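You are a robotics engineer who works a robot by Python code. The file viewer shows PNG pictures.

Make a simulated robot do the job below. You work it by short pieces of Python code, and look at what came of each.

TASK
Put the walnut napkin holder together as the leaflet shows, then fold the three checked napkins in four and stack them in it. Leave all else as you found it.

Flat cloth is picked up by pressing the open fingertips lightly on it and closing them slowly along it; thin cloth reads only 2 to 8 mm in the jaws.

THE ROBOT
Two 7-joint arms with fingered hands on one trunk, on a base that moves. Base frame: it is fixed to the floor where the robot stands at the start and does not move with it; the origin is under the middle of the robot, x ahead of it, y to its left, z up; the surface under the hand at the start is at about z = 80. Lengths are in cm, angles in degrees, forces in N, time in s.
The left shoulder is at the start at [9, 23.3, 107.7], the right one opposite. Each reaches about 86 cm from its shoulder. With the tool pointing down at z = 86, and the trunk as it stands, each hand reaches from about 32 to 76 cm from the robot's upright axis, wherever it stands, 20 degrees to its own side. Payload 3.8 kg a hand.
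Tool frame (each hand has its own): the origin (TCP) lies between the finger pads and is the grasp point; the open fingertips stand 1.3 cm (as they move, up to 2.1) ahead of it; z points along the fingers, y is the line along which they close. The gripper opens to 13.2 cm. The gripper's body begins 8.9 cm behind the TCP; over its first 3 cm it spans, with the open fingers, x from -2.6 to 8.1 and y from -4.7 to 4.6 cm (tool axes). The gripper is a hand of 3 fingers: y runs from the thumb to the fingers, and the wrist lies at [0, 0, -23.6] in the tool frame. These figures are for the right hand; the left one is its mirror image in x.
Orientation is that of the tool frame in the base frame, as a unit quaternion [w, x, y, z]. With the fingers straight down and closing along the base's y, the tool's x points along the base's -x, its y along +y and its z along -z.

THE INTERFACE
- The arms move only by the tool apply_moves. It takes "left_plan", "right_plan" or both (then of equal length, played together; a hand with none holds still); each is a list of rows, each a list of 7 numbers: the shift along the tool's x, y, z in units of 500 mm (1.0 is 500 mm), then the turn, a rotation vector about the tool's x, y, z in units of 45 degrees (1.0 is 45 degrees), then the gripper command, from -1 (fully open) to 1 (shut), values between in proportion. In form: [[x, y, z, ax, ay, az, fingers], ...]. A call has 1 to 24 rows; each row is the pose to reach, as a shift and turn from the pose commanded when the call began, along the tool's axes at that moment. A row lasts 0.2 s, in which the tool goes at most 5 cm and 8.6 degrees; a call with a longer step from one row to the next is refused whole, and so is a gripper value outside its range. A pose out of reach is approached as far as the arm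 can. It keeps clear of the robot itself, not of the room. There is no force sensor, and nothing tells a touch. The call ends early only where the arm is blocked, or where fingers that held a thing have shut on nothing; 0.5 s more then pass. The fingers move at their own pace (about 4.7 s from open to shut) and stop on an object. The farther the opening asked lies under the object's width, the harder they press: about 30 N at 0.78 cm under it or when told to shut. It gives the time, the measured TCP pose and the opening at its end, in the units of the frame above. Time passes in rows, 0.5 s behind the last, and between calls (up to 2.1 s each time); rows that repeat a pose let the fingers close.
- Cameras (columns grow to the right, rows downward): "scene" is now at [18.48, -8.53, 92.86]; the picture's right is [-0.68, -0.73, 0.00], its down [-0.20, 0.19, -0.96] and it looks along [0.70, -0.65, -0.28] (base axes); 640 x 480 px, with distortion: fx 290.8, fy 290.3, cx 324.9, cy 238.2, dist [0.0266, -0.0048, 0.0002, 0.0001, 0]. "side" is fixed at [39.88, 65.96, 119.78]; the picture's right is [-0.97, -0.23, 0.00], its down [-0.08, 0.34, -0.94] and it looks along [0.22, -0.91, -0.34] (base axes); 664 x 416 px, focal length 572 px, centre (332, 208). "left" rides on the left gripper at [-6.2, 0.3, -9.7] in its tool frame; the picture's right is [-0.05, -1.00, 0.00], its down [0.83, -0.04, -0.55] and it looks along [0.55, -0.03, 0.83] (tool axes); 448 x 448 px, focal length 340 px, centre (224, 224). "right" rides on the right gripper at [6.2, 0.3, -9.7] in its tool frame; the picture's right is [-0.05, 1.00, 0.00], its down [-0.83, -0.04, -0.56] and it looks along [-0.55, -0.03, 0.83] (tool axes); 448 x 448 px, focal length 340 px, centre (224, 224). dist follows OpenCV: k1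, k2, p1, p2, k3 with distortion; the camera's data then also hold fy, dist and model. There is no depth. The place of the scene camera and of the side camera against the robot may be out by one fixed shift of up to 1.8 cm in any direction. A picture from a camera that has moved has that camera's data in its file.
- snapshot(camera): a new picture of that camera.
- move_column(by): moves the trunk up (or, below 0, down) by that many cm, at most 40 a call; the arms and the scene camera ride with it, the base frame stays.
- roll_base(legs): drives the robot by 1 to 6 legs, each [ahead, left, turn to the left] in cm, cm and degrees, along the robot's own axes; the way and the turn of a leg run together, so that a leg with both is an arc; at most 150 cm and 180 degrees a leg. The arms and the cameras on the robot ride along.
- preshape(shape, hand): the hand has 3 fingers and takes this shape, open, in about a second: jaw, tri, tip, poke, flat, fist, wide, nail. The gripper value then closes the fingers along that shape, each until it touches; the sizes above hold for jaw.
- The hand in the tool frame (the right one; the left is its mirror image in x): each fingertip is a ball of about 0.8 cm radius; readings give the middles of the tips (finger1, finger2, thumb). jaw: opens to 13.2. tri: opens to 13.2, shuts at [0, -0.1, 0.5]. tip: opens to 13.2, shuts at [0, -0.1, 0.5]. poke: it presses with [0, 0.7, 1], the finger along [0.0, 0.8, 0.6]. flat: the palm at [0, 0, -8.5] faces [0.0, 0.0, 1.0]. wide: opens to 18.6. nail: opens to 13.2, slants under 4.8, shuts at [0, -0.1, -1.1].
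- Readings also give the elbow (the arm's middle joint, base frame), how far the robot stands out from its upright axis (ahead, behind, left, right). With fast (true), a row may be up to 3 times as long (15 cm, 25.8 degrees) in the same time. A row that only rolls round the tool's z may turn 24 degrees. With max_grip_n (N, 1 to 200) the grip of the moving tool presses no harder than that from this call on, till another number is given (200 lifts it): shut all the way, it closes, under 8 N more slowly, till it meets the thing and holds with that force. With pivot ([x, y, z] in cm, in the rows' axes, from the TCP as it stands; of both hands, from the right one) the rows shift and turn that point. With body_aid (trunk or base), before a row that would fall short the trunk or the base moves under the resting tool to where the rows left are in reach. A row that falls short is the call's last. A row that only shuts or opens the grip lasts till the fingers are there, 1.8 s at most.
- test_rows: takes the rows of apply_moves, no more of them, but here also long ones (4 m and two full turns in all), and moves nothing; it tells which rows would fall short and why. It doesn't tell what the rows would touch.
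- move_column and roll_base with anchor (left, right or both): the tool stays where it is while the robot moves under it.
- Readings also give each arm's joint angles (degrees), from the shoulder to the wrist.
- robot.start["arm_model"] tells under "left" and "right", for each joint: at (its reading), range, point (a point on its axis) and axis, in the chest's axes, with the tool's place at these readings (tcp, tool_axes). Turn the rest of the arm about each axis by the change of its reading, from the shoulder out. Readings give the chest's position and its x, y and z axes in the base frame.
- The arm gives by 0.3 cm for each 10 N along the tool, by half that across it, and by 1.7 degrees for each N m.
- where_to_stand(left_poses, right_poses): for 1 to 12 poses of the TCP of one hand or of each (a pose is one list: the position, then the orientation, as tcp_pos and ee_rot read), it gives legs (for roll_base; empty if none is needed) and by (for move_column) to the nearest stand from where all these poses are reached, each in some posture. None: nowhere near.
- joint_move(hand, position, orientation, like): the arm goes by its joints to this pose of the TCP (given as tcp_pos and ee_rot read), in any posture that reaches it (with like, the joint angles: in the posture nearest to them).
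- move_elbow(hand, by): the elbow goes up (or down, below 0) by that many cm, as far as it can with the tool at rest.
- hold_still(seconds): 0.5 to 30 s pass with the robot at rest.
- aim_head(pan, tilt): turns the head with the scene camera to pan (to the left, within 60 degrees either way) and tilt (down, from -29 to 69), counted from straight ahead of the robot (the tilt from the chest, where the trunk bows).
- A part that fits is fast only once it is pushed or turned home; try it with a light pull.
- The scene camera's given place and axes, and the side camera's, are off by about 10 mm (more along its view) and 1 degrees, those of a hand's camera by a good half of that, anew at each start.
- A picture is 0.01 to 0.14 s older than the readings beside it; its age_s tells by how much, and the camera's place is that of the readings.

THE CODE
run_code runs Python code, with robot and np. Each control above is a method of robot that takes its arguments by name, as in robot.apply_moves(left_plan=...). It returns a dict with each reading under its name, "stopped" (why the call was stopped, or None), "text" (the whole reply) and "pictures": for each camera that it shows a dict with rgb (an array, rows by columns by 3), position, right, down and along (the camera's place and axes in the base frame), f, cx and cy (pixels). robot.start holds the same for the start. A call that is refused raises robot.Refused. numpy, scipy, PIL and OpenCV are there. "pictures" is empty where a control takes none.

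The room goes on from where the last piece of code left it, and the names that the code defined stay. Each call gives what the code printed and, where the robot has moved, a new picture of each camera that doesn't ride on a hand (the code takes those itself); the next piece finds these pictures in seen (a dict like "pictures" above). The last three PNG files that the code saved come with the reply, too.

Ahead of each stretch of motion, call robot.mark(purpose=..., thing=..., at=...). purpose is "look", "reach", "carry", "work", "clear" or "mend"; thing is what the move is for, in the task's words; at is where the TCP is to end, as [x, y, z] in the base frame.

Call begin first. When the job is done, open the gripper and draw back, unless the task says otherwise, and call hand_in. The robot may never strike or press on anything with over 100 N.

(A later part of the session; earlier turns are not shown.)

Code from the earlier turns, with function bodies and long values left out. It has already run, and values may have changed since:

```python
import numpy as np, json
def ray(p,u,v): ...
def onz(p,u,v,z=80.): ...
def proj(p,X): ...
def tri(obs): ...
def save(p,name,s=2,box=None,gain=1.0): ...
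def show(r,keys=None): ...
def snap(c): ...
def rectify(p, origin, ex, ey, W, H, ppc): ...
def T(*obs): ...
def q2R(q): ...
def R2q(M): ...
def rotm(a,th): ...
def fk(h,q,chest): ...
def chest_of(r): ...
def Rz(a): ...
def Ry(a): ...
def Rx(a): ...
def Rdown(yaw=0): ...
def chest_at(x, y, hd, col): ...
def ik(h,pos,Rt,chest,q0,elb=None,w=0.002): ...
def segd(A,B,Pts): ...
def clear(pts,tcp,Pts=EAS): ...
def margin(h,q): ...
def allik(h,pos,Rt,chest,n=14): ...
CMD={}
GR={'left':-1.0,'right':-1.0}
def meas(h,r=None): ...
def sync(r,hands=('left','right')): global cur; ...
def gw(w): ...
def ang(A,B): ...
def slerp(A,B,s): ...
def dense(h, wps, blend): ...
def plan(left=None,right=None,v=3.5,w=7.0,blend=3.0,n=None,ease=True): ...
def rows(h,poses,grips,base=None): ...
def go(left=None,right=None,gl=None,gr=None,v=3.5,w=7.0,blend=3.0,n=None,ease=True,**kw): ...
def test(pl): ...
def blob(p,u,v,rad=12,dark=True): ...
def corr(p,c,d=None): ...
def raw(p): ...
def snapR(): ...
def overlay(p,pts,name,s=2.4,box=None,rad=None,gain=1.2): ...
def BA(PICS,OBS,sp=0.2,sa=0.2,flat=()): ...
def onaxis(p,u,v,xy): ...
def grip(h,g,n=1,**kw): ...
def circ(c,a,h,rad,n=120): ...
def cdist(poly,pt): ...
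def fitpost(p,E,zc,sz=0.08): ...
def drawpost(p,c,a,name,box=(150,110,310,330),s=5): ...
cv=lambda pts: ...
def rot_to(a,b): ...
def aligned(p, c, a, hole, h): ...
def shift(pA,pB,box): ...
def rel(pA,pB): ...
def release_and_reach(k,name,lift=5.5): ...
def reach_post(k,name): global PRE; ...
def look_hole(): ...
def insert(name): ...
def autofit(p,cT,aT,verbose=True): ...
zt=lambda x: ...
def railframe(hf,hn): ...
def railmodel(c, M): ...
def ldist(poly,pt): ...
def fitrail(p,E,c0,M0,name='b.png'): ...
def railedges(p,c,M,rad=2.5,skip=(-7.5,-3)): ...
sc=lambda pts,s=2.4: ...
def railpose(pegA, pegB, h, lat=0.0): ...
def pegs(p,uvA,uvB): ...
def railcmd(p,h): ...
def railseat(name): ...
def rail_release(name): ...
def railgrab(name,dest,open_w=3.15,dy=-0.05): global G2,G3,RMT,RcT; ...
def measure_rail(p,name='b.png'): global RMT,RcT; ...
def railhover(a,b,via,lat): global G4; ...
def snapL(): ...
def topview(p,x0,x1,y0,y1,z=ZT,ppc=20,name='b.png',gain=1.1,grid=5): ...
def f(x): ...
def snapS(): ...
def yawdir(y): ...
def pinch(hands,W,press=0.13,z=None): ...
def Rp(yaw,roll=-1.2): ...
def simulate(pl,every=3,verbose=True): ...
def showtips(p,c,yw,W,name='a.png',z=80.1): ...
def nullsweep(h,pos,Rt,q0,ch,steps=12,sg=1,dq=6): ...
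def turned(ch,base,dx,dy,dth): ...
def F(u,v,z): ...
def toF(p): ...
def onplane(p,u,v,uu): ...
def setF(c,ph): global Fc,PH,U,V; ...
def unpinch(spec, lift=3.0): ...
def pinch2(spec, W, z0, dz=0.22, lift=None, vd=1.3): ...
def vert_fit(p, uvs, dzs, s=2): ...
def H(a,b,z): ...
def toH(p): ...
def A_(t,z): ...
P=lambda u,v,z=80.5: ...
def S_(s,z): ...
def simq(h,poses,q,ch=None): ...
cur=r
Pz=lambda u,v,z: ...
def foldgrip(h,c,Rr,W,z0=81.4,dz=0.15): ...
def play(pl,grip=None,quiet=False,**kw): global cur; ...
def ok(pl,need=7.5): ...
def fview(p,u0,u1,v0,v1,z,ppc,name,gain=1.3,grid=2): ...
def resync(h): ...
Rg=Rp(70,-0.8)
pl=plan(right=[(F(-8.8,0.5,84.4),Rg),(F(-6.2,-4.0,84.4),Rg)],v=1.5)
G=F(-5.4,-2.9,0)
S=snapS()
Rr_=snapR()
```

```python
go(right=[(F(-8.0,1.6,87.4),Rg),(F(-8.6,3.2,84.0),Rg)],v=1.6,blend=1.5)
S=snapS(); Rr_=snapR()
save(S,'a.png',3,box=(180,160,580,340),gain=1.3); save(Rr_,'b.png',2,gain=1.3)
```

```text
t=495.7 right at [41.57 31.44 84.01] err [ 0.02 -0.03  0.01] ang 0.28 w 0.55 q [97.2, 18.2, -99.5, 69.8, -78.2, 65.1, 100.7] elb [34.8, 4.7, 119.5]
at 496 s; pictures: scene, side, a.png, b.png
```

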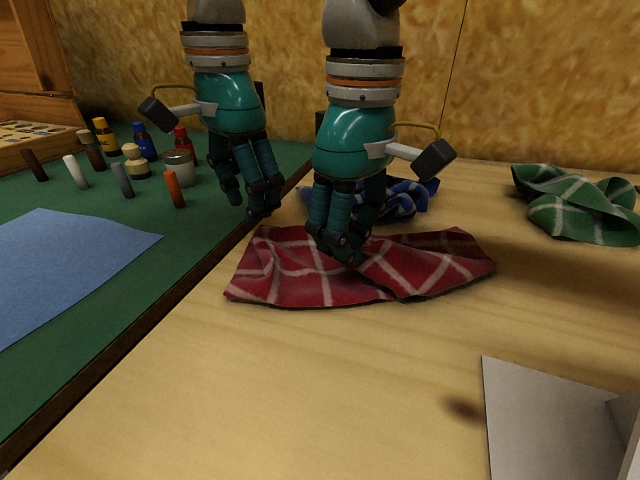

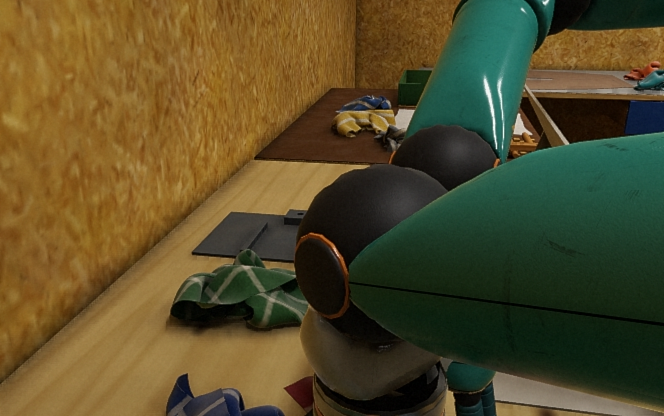

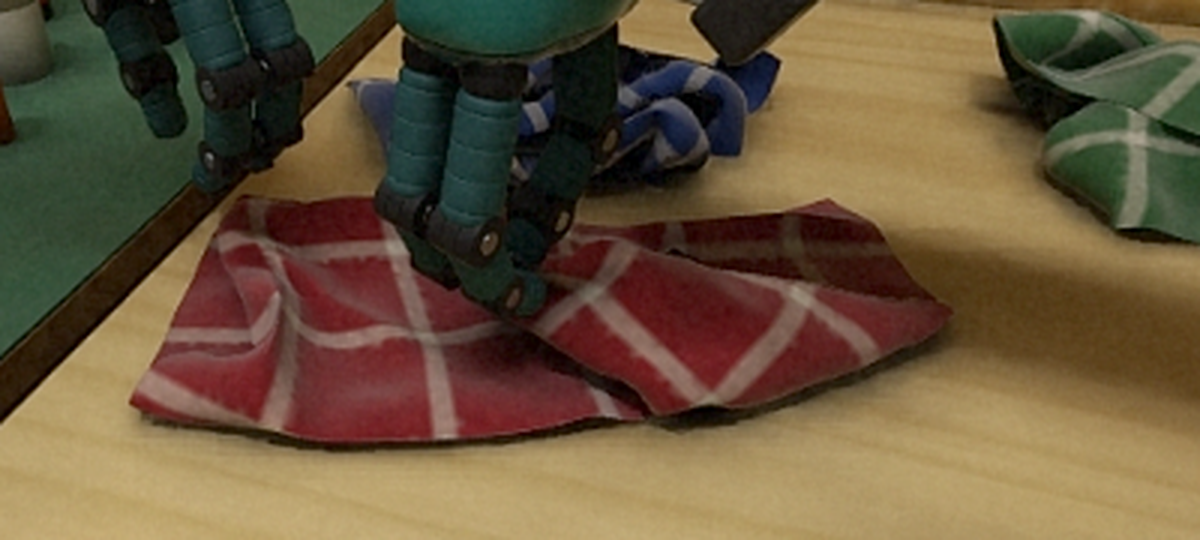

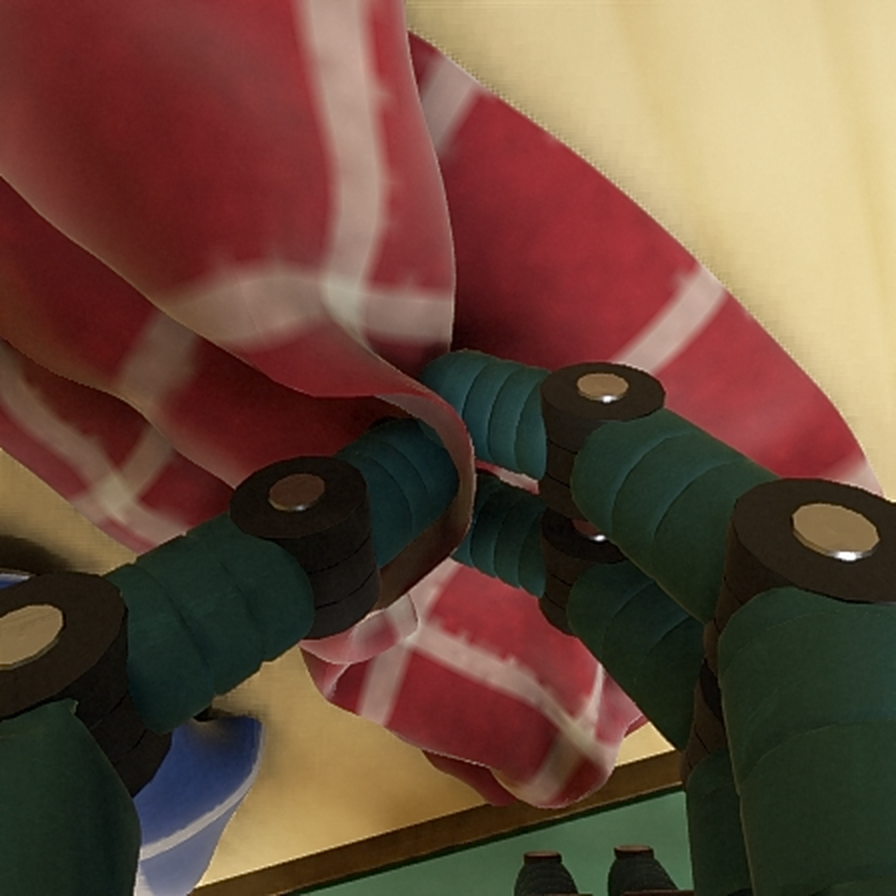

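```python
robot.mark(purpose='mend',thing='red checked napkin (corner)',at=list(map(float,F(-5,-5,86.5))))
p0=CMD['right'][0]
pl={'right':[(p0+[0,0,-0.3],Rg)]*4}
play(pl,{'right':[gw(1.2),gw(2.0),gw(2.8),gw(3.0)]},quiet=True)
Rb=Rp(55,-0.5)
go(right=[(F(-8.6,3.2,87.5),Rg),(F(-5.5,-4.5,87.5),Rb)],v=2.5)
S=snapS(); Rr_=snapR()
save(S,'a.png',3,box=(180,160,580,340),gain=1.3); save(Rr_,'b.png',2,gain=1.3); fview(Rr_,-18,6,-20,10,80.5,30,'c.png')
```

```text
t=499.3 right at [47.6  25.78 87.44] err [-0.02 -0.02 -0.06] ang 0.25 w 3.05 q [98.2, 27.1, -99.0, 69.1, -75.2, 67.7, 105.6] elb [35.91, 0.2, 121.5]
at 499 s; pictures: scene, side, a.png, b.png, c.png
```

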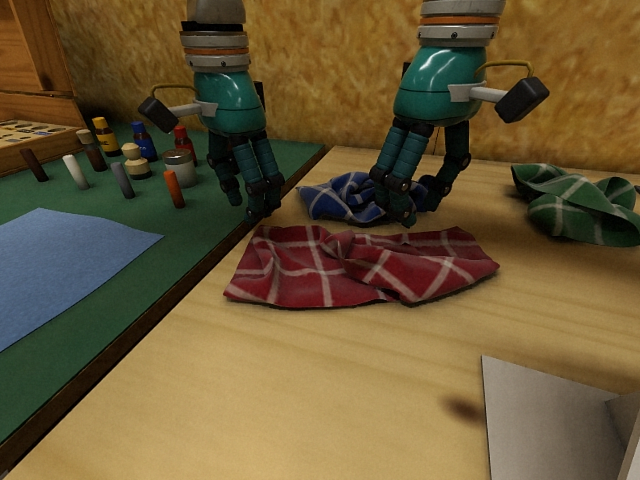

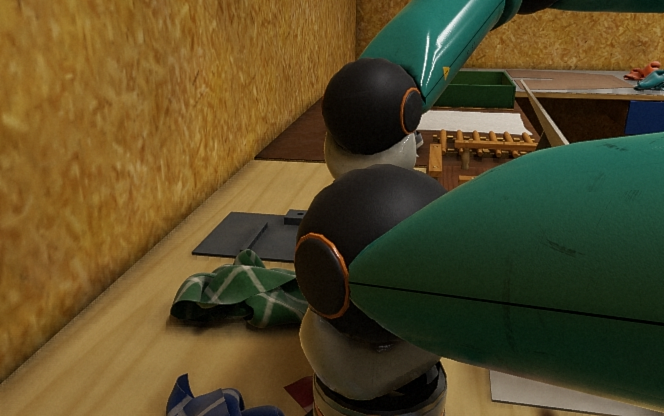

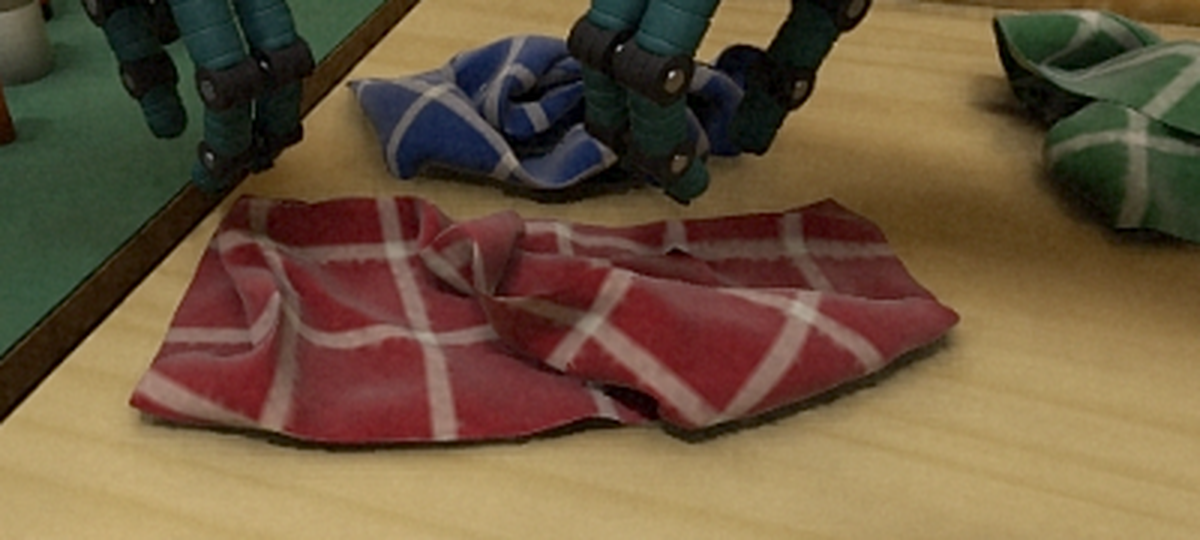

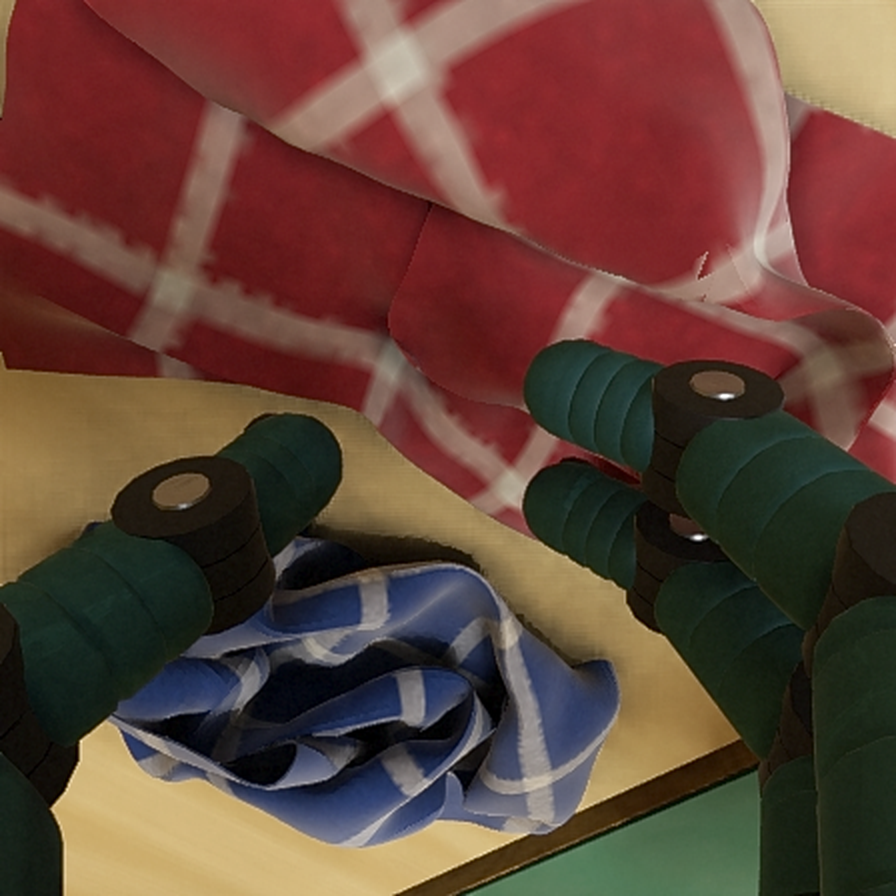

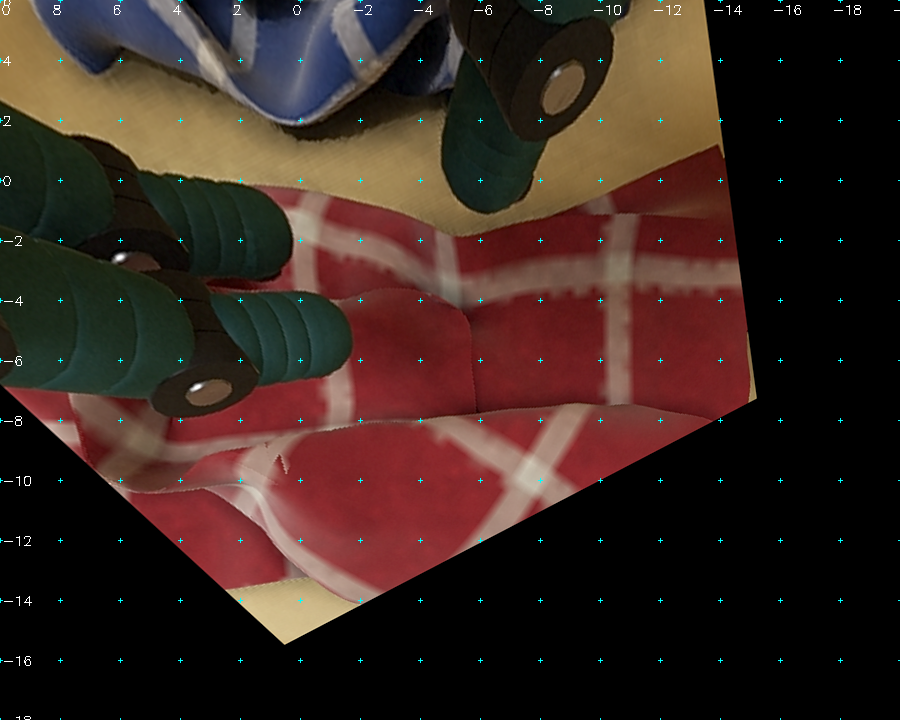

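```python
Rb=Rp(47,-0.6); d=yawdir(47); W=2.7
th=F(-5.0,-4.7,0); G=th+d*(W+1.7)/2
print(toF(G))
robot.mark(purpose='mend',thing='red checked napkin (corner)',at=[float(G[0]),float(G[1]),81.3])
go(right=[(np.r_[G[:2],83.6],Rb)],gr=gw(W),v=2.0)
Rr_=snapR(); showtips(Rr_,G,47,W,'a.png',z=80.6)
```

```text
[-5.8 -2.7  0. ]
t=500.5 right at [46.55 27.31 83.53] err [ 0.   -0.02 -0.07] ang 0.04 w 2.77 q [95.4, 22.6, -100.8, 65.9, -76.6, 64.7, 114.7] elb [35.5, 2.09, 119.11]
at 500 s; pictures: scene, side, a.png
```

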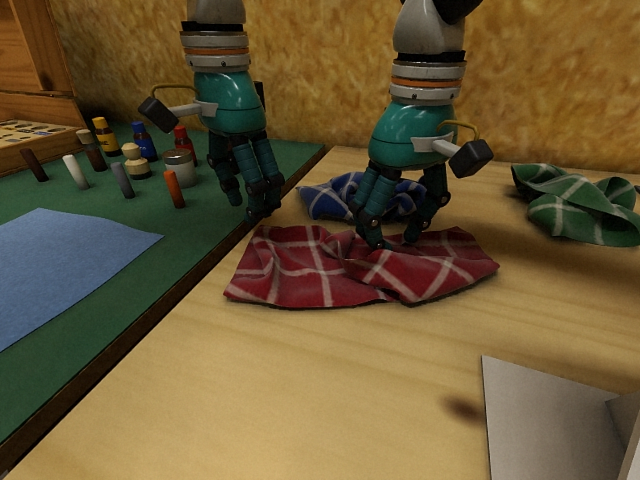

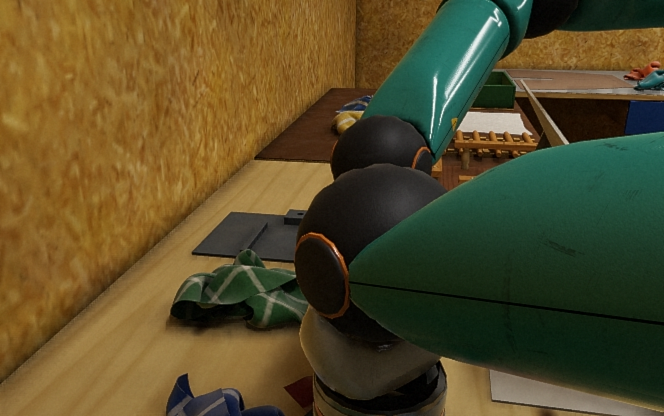

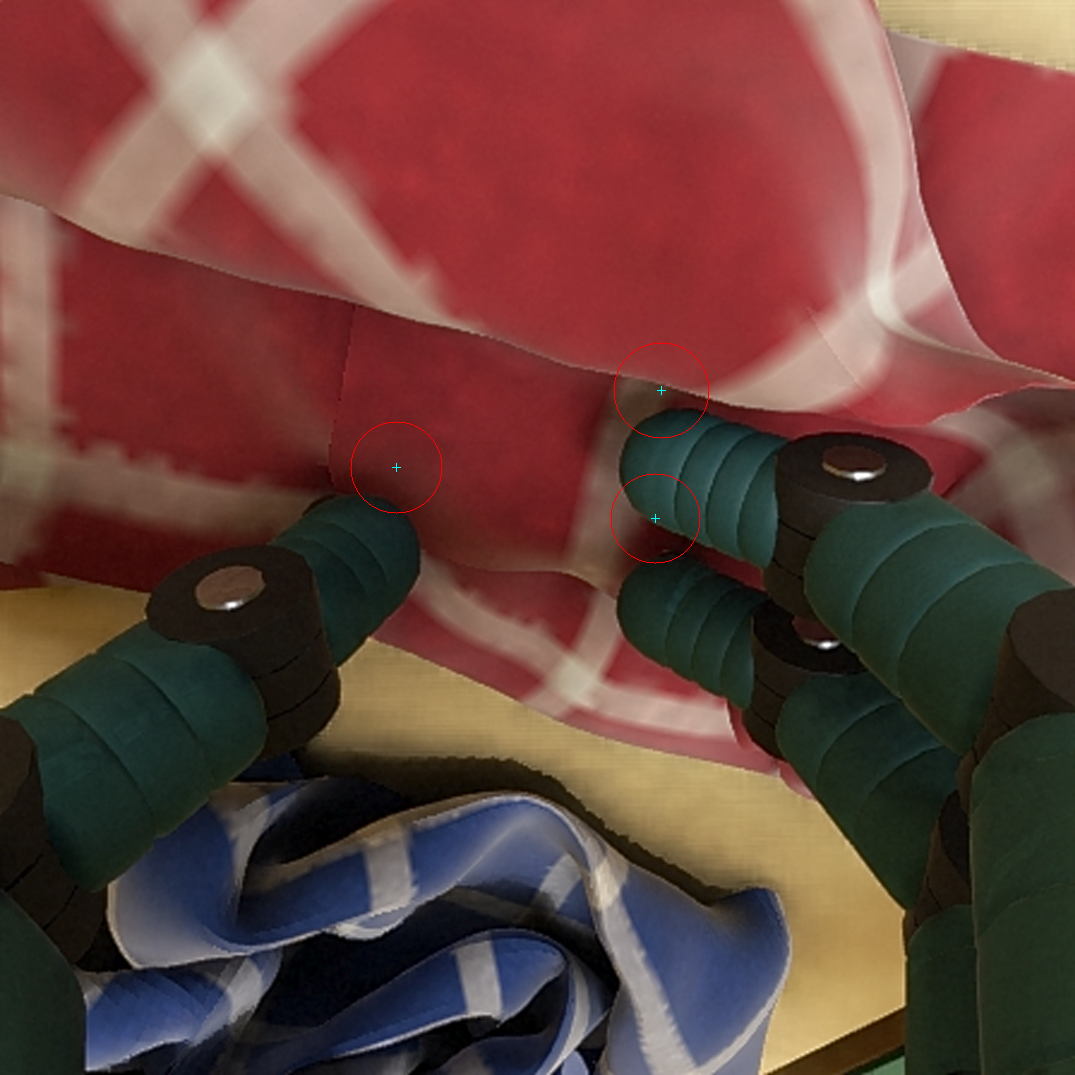

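```python
r=pinch2({'right':(G,Rb)},W,{'right':81.3})
if r['right_gripper_width']>0.3:
    go(right=[(np.r_[G[:2],83.8],Rb),(F(-4.2,-6.5,85.0),Rp(58,0))],v=1.6,blend=1.2)
S=snapS(); Rr_=snapR()
save(S,'a.png',3,box=(180,160,580,340),gain=1.3); save(Rr_,'b.png',2,gain=1.3)
```

```text
t=504.5 right at [46.54 27.34 81.29] err [-0.01  0.01  0.21] ang 0.28 w 0.35 q [93.3, 21.0, -101.5, 63.6, -77.6, 63.0, 114.1] elb [35.28, 2.51, 117.6]
right [[1.18, -0.25, -0.15], [-1.19, 0.55, 0.26], [-0.05, 0.08, -0.33]]
t=506.4 right at [49.62 24.44 84.98] err [-0.02 -0.09 -0.02] ang 0.26 w 0.0 q [95.1, 25.9, -99.4, 63.8, -76.4, 67.2, 98.5] elb [35.89, 0.3, 119.59]
at 507 s; pictures: scene, side, a.png, b.png
```

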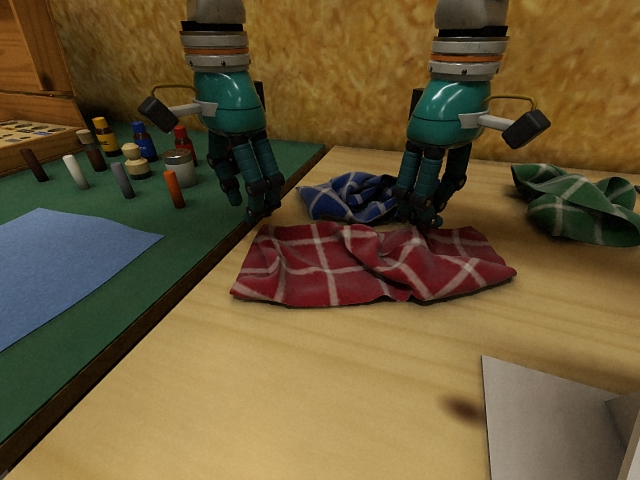

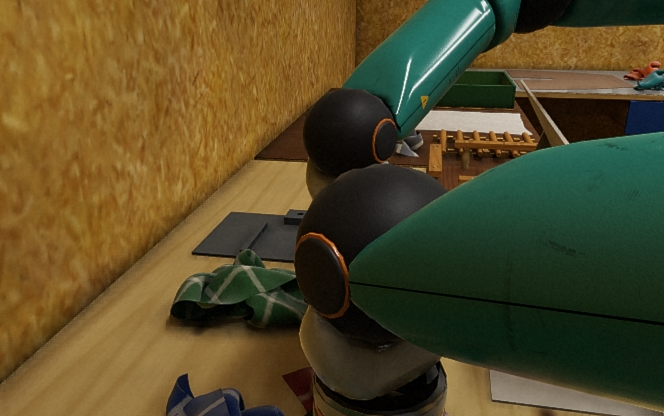

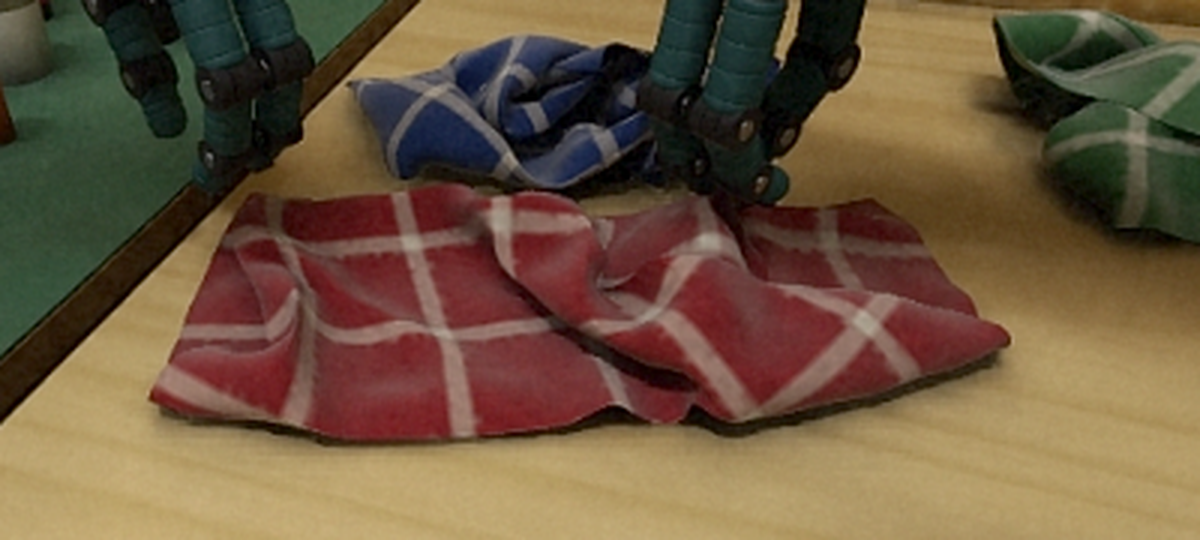

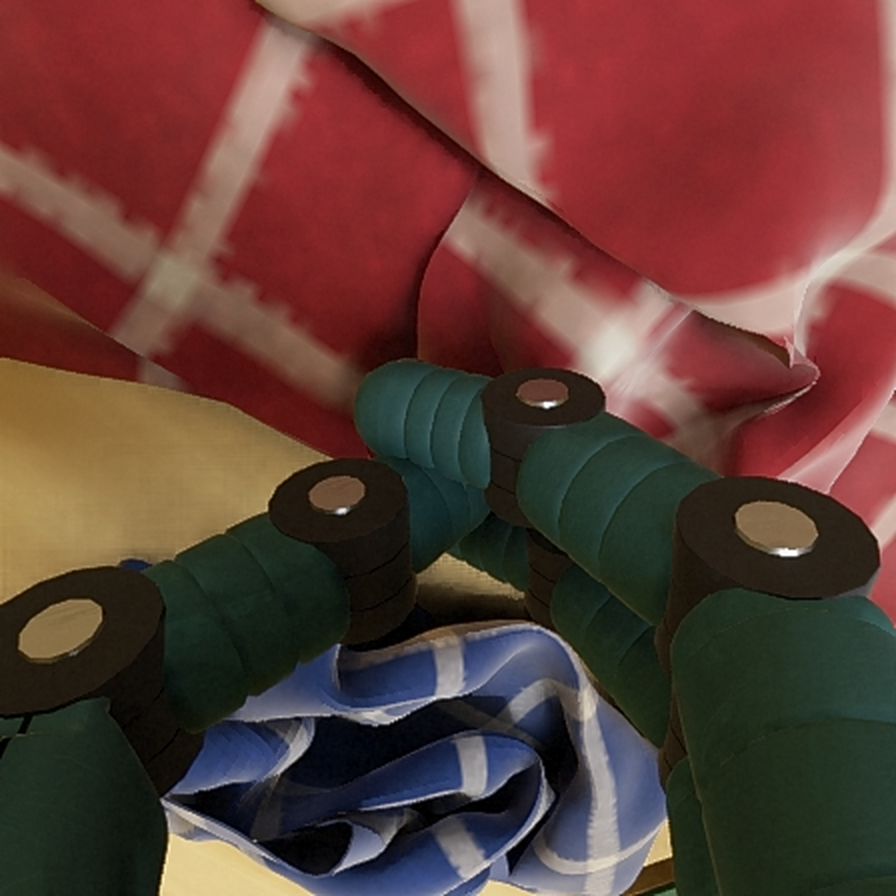

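```python
print(cur['right_fingertips'], toF(meas('right')[0]))
save(S,'a.png',8,box=(370,195,500,285),gain=1.5); save(Rr_,'b.png',5,box=(150,100,350,320),gain=1.6)
Ll=snapL(); save(Ll,'c.png',2,gain=1.3)
```

```text
[[1.19, -0.33, 0.0], [-1.15, 0.53, 0.47], [-0.01, 0.15, -0.08]] [-4.3 -6.6 85. ]
at 507 s; pictures: a.png, b.png, c.png
```

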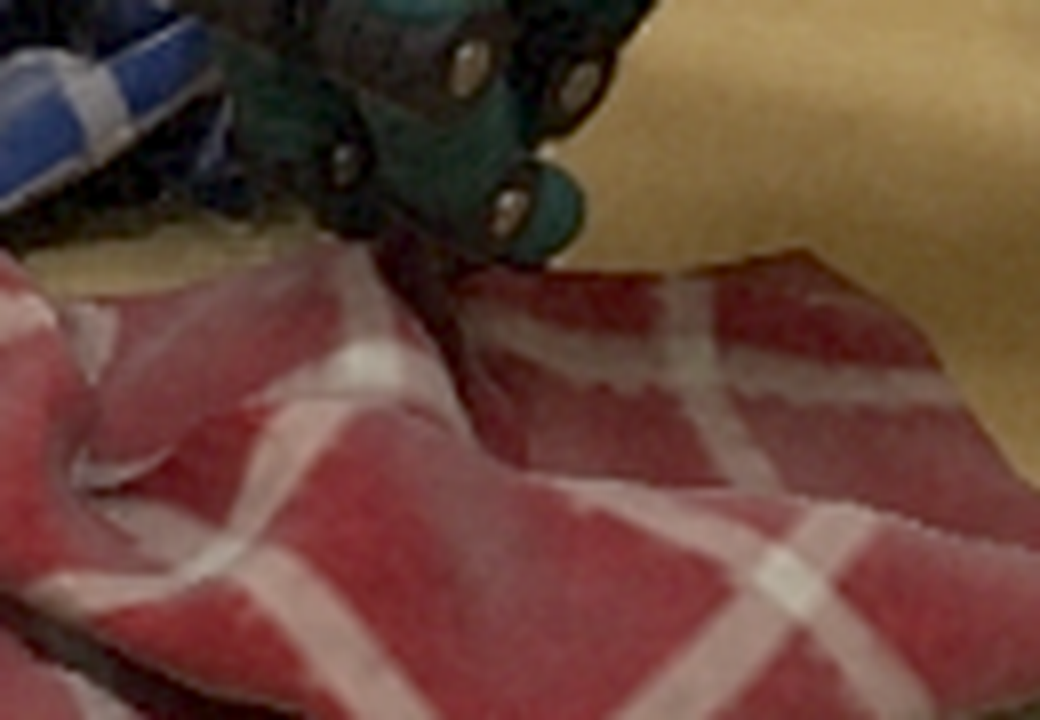

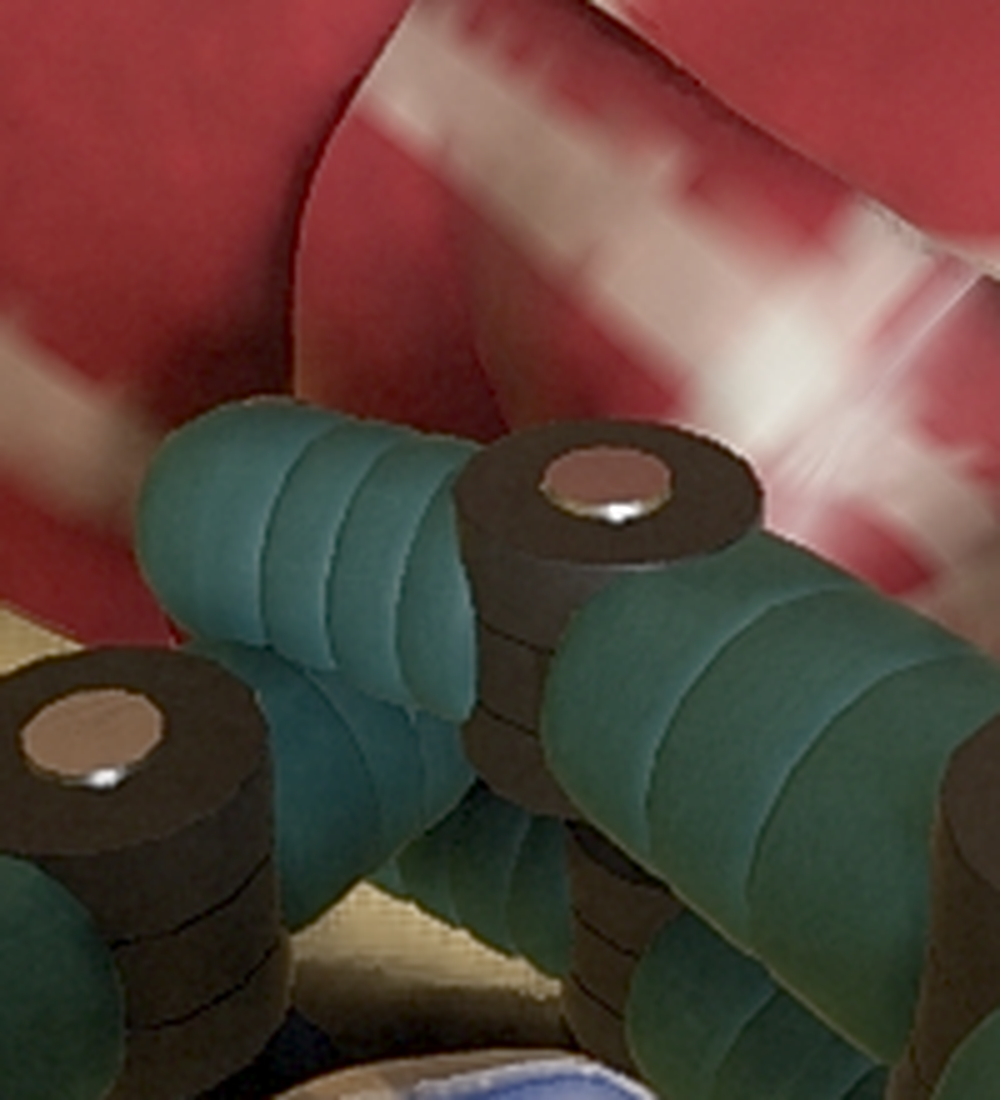

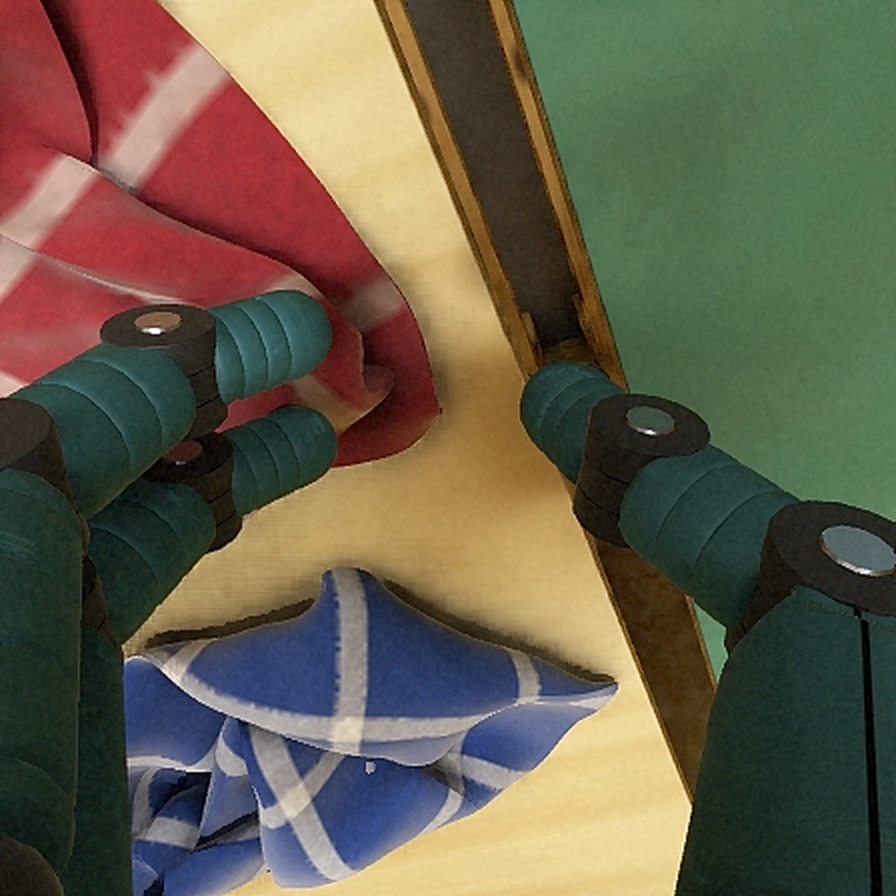

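```python
print(toF(onz(S,370+803/8,195+250/8,80.3)))
fview(S,-20,6,-20,22,80.3,26,'a.png'); fview(Rr_,-18,6,-20,10,80.3,30,'c.png')
```

```text
[  0.5 -15.8  80.3]
at 507 s; pictures: a.png, c.png
```

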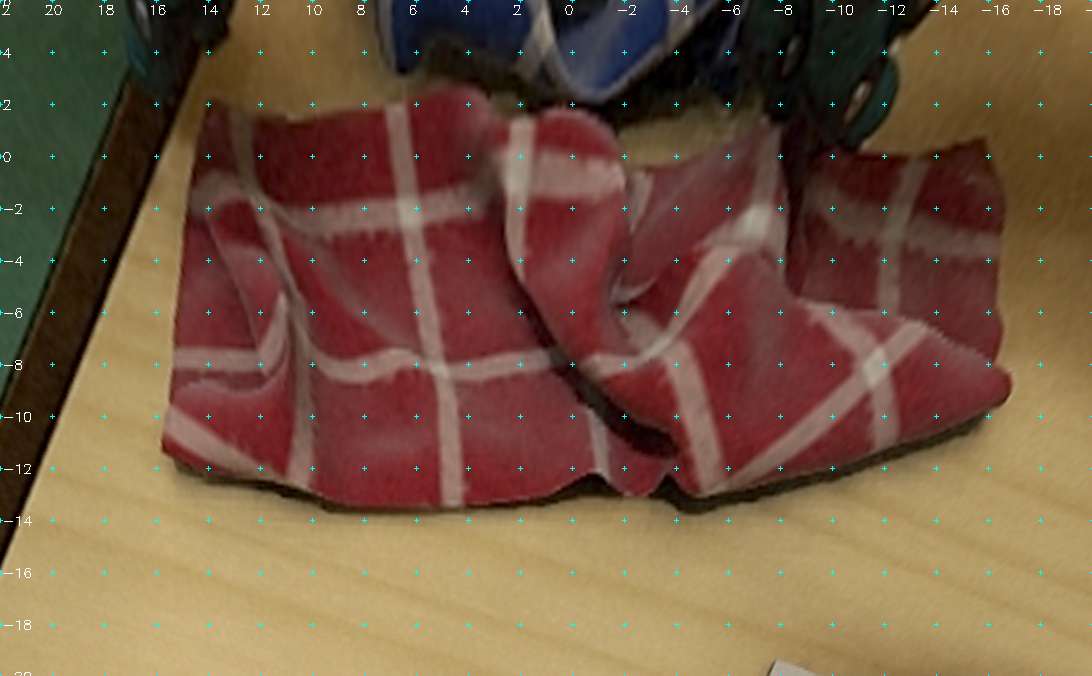

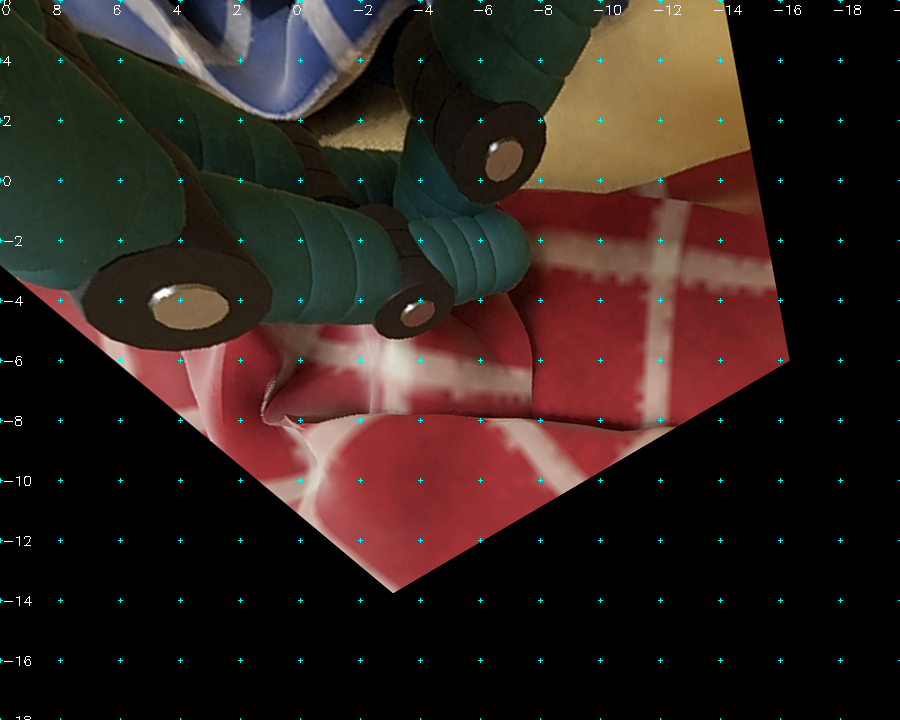

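```python
robot.mark(purpose='mend',thing='red checked napkin (corner)',at=list(map(float,F(-0.8,-13.8,83.6))))
go(right=[(F(-2.8,-11.0,85.0),Rp(64,0)),(F(-1.0,-13.8,83.6),Rp(68,0))],v=1.5,blend=2)
print(cur['right_fingertips'])
S=snapS(); Rr_=snapR()
save(S,'a.png',3,box=(180,160,580,340),gain=1.3); save(Rr_,'b.png',2,gain=1.3); fview(S,-20,6,-20,22,80.3,26,'c.png')
```

```text
t=508.8 right at [55.65 19.17 83.6 ] err [ 0.02 -0.1   0.  ] ang 0.46 w 0.0 q [90.6, 26.8, -97.6, 50.3, -75.3, 69.0, 74.1] elb [35.99, -0.99, 117.2]
[[1.19, -0.33, 0.0], [-1.15, 0.53, 0.47], [-0.01, 0.15, -0.08]]
at 509 s; pictures: scene, side, a.png, b.png, c.png
```

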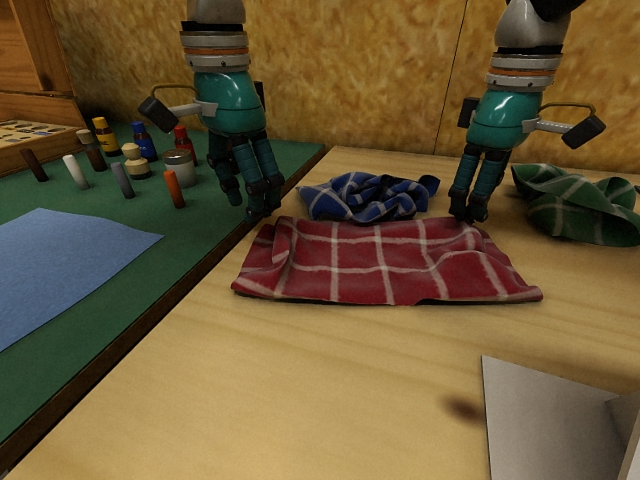

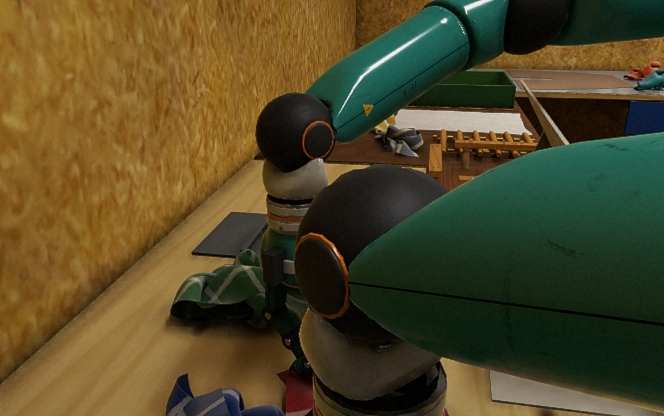

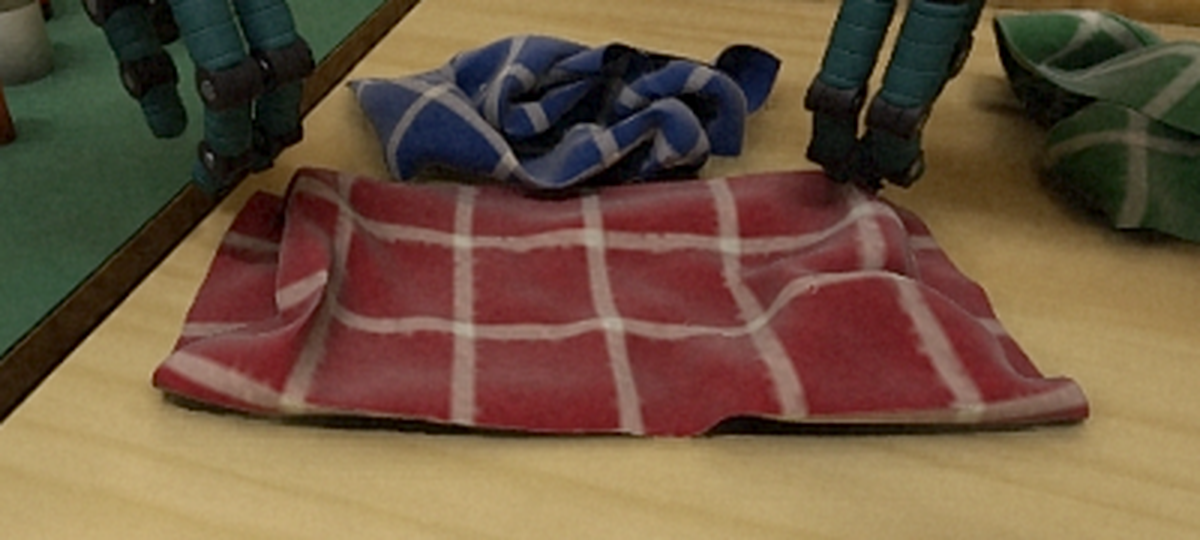

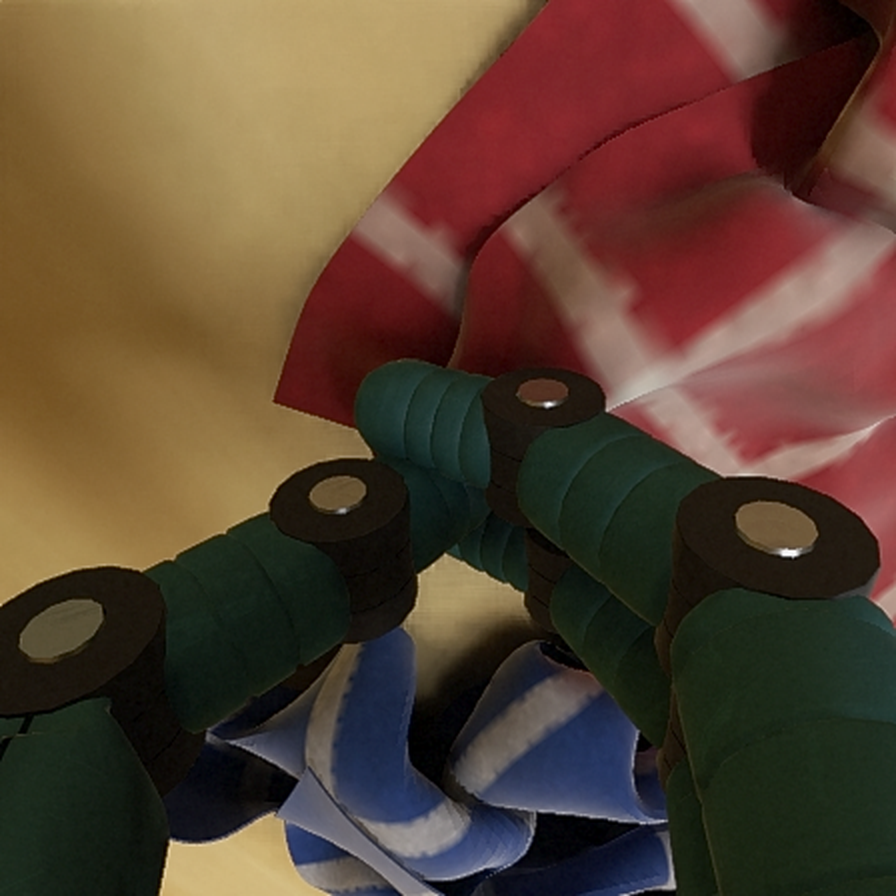

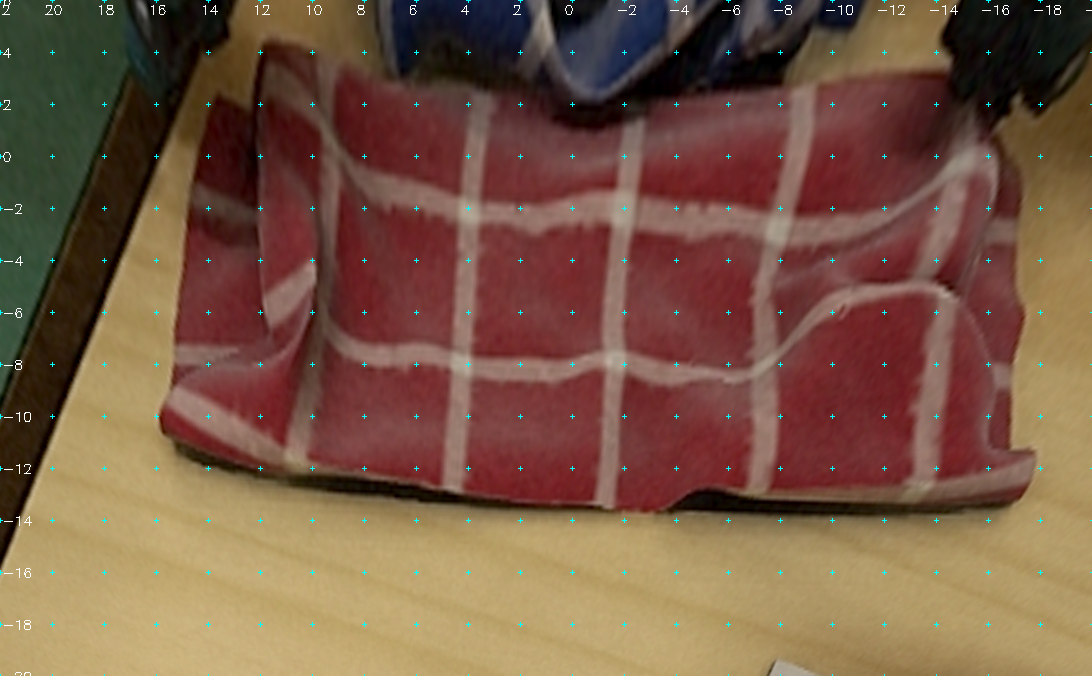

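```python
go(right=[(F(1.8,-15.6,83.2),Rp(70,0))],v=1.2)
print(cur['right_fingertips'])
S=snapS(); Rr_=snapR()
save(S,'a.png',3,box=(180,160,580,340),gain=1.3); save(Rr_,'b.png',2,gain=1.3); fview(S,-20,6,-20,22,80.3,26,'c.png')
```

```text
t=510.2 right at [58.92 18.73 83.19] err [-0.   -0.09 -0.01] ang 0.25 w 0.0 q [88.6, 19.6, -95.5, 31.1, -73.5, 72.1, 59.9] elb [35.01, 2.5, 115.0]
[[1.19, -0.33, 0.0], [-1.15, 0.53, 0.47], [-0.01, 0.15, -0.08]]
at 510 s; pictures: scene, side, a.png, b.png, c.png
```

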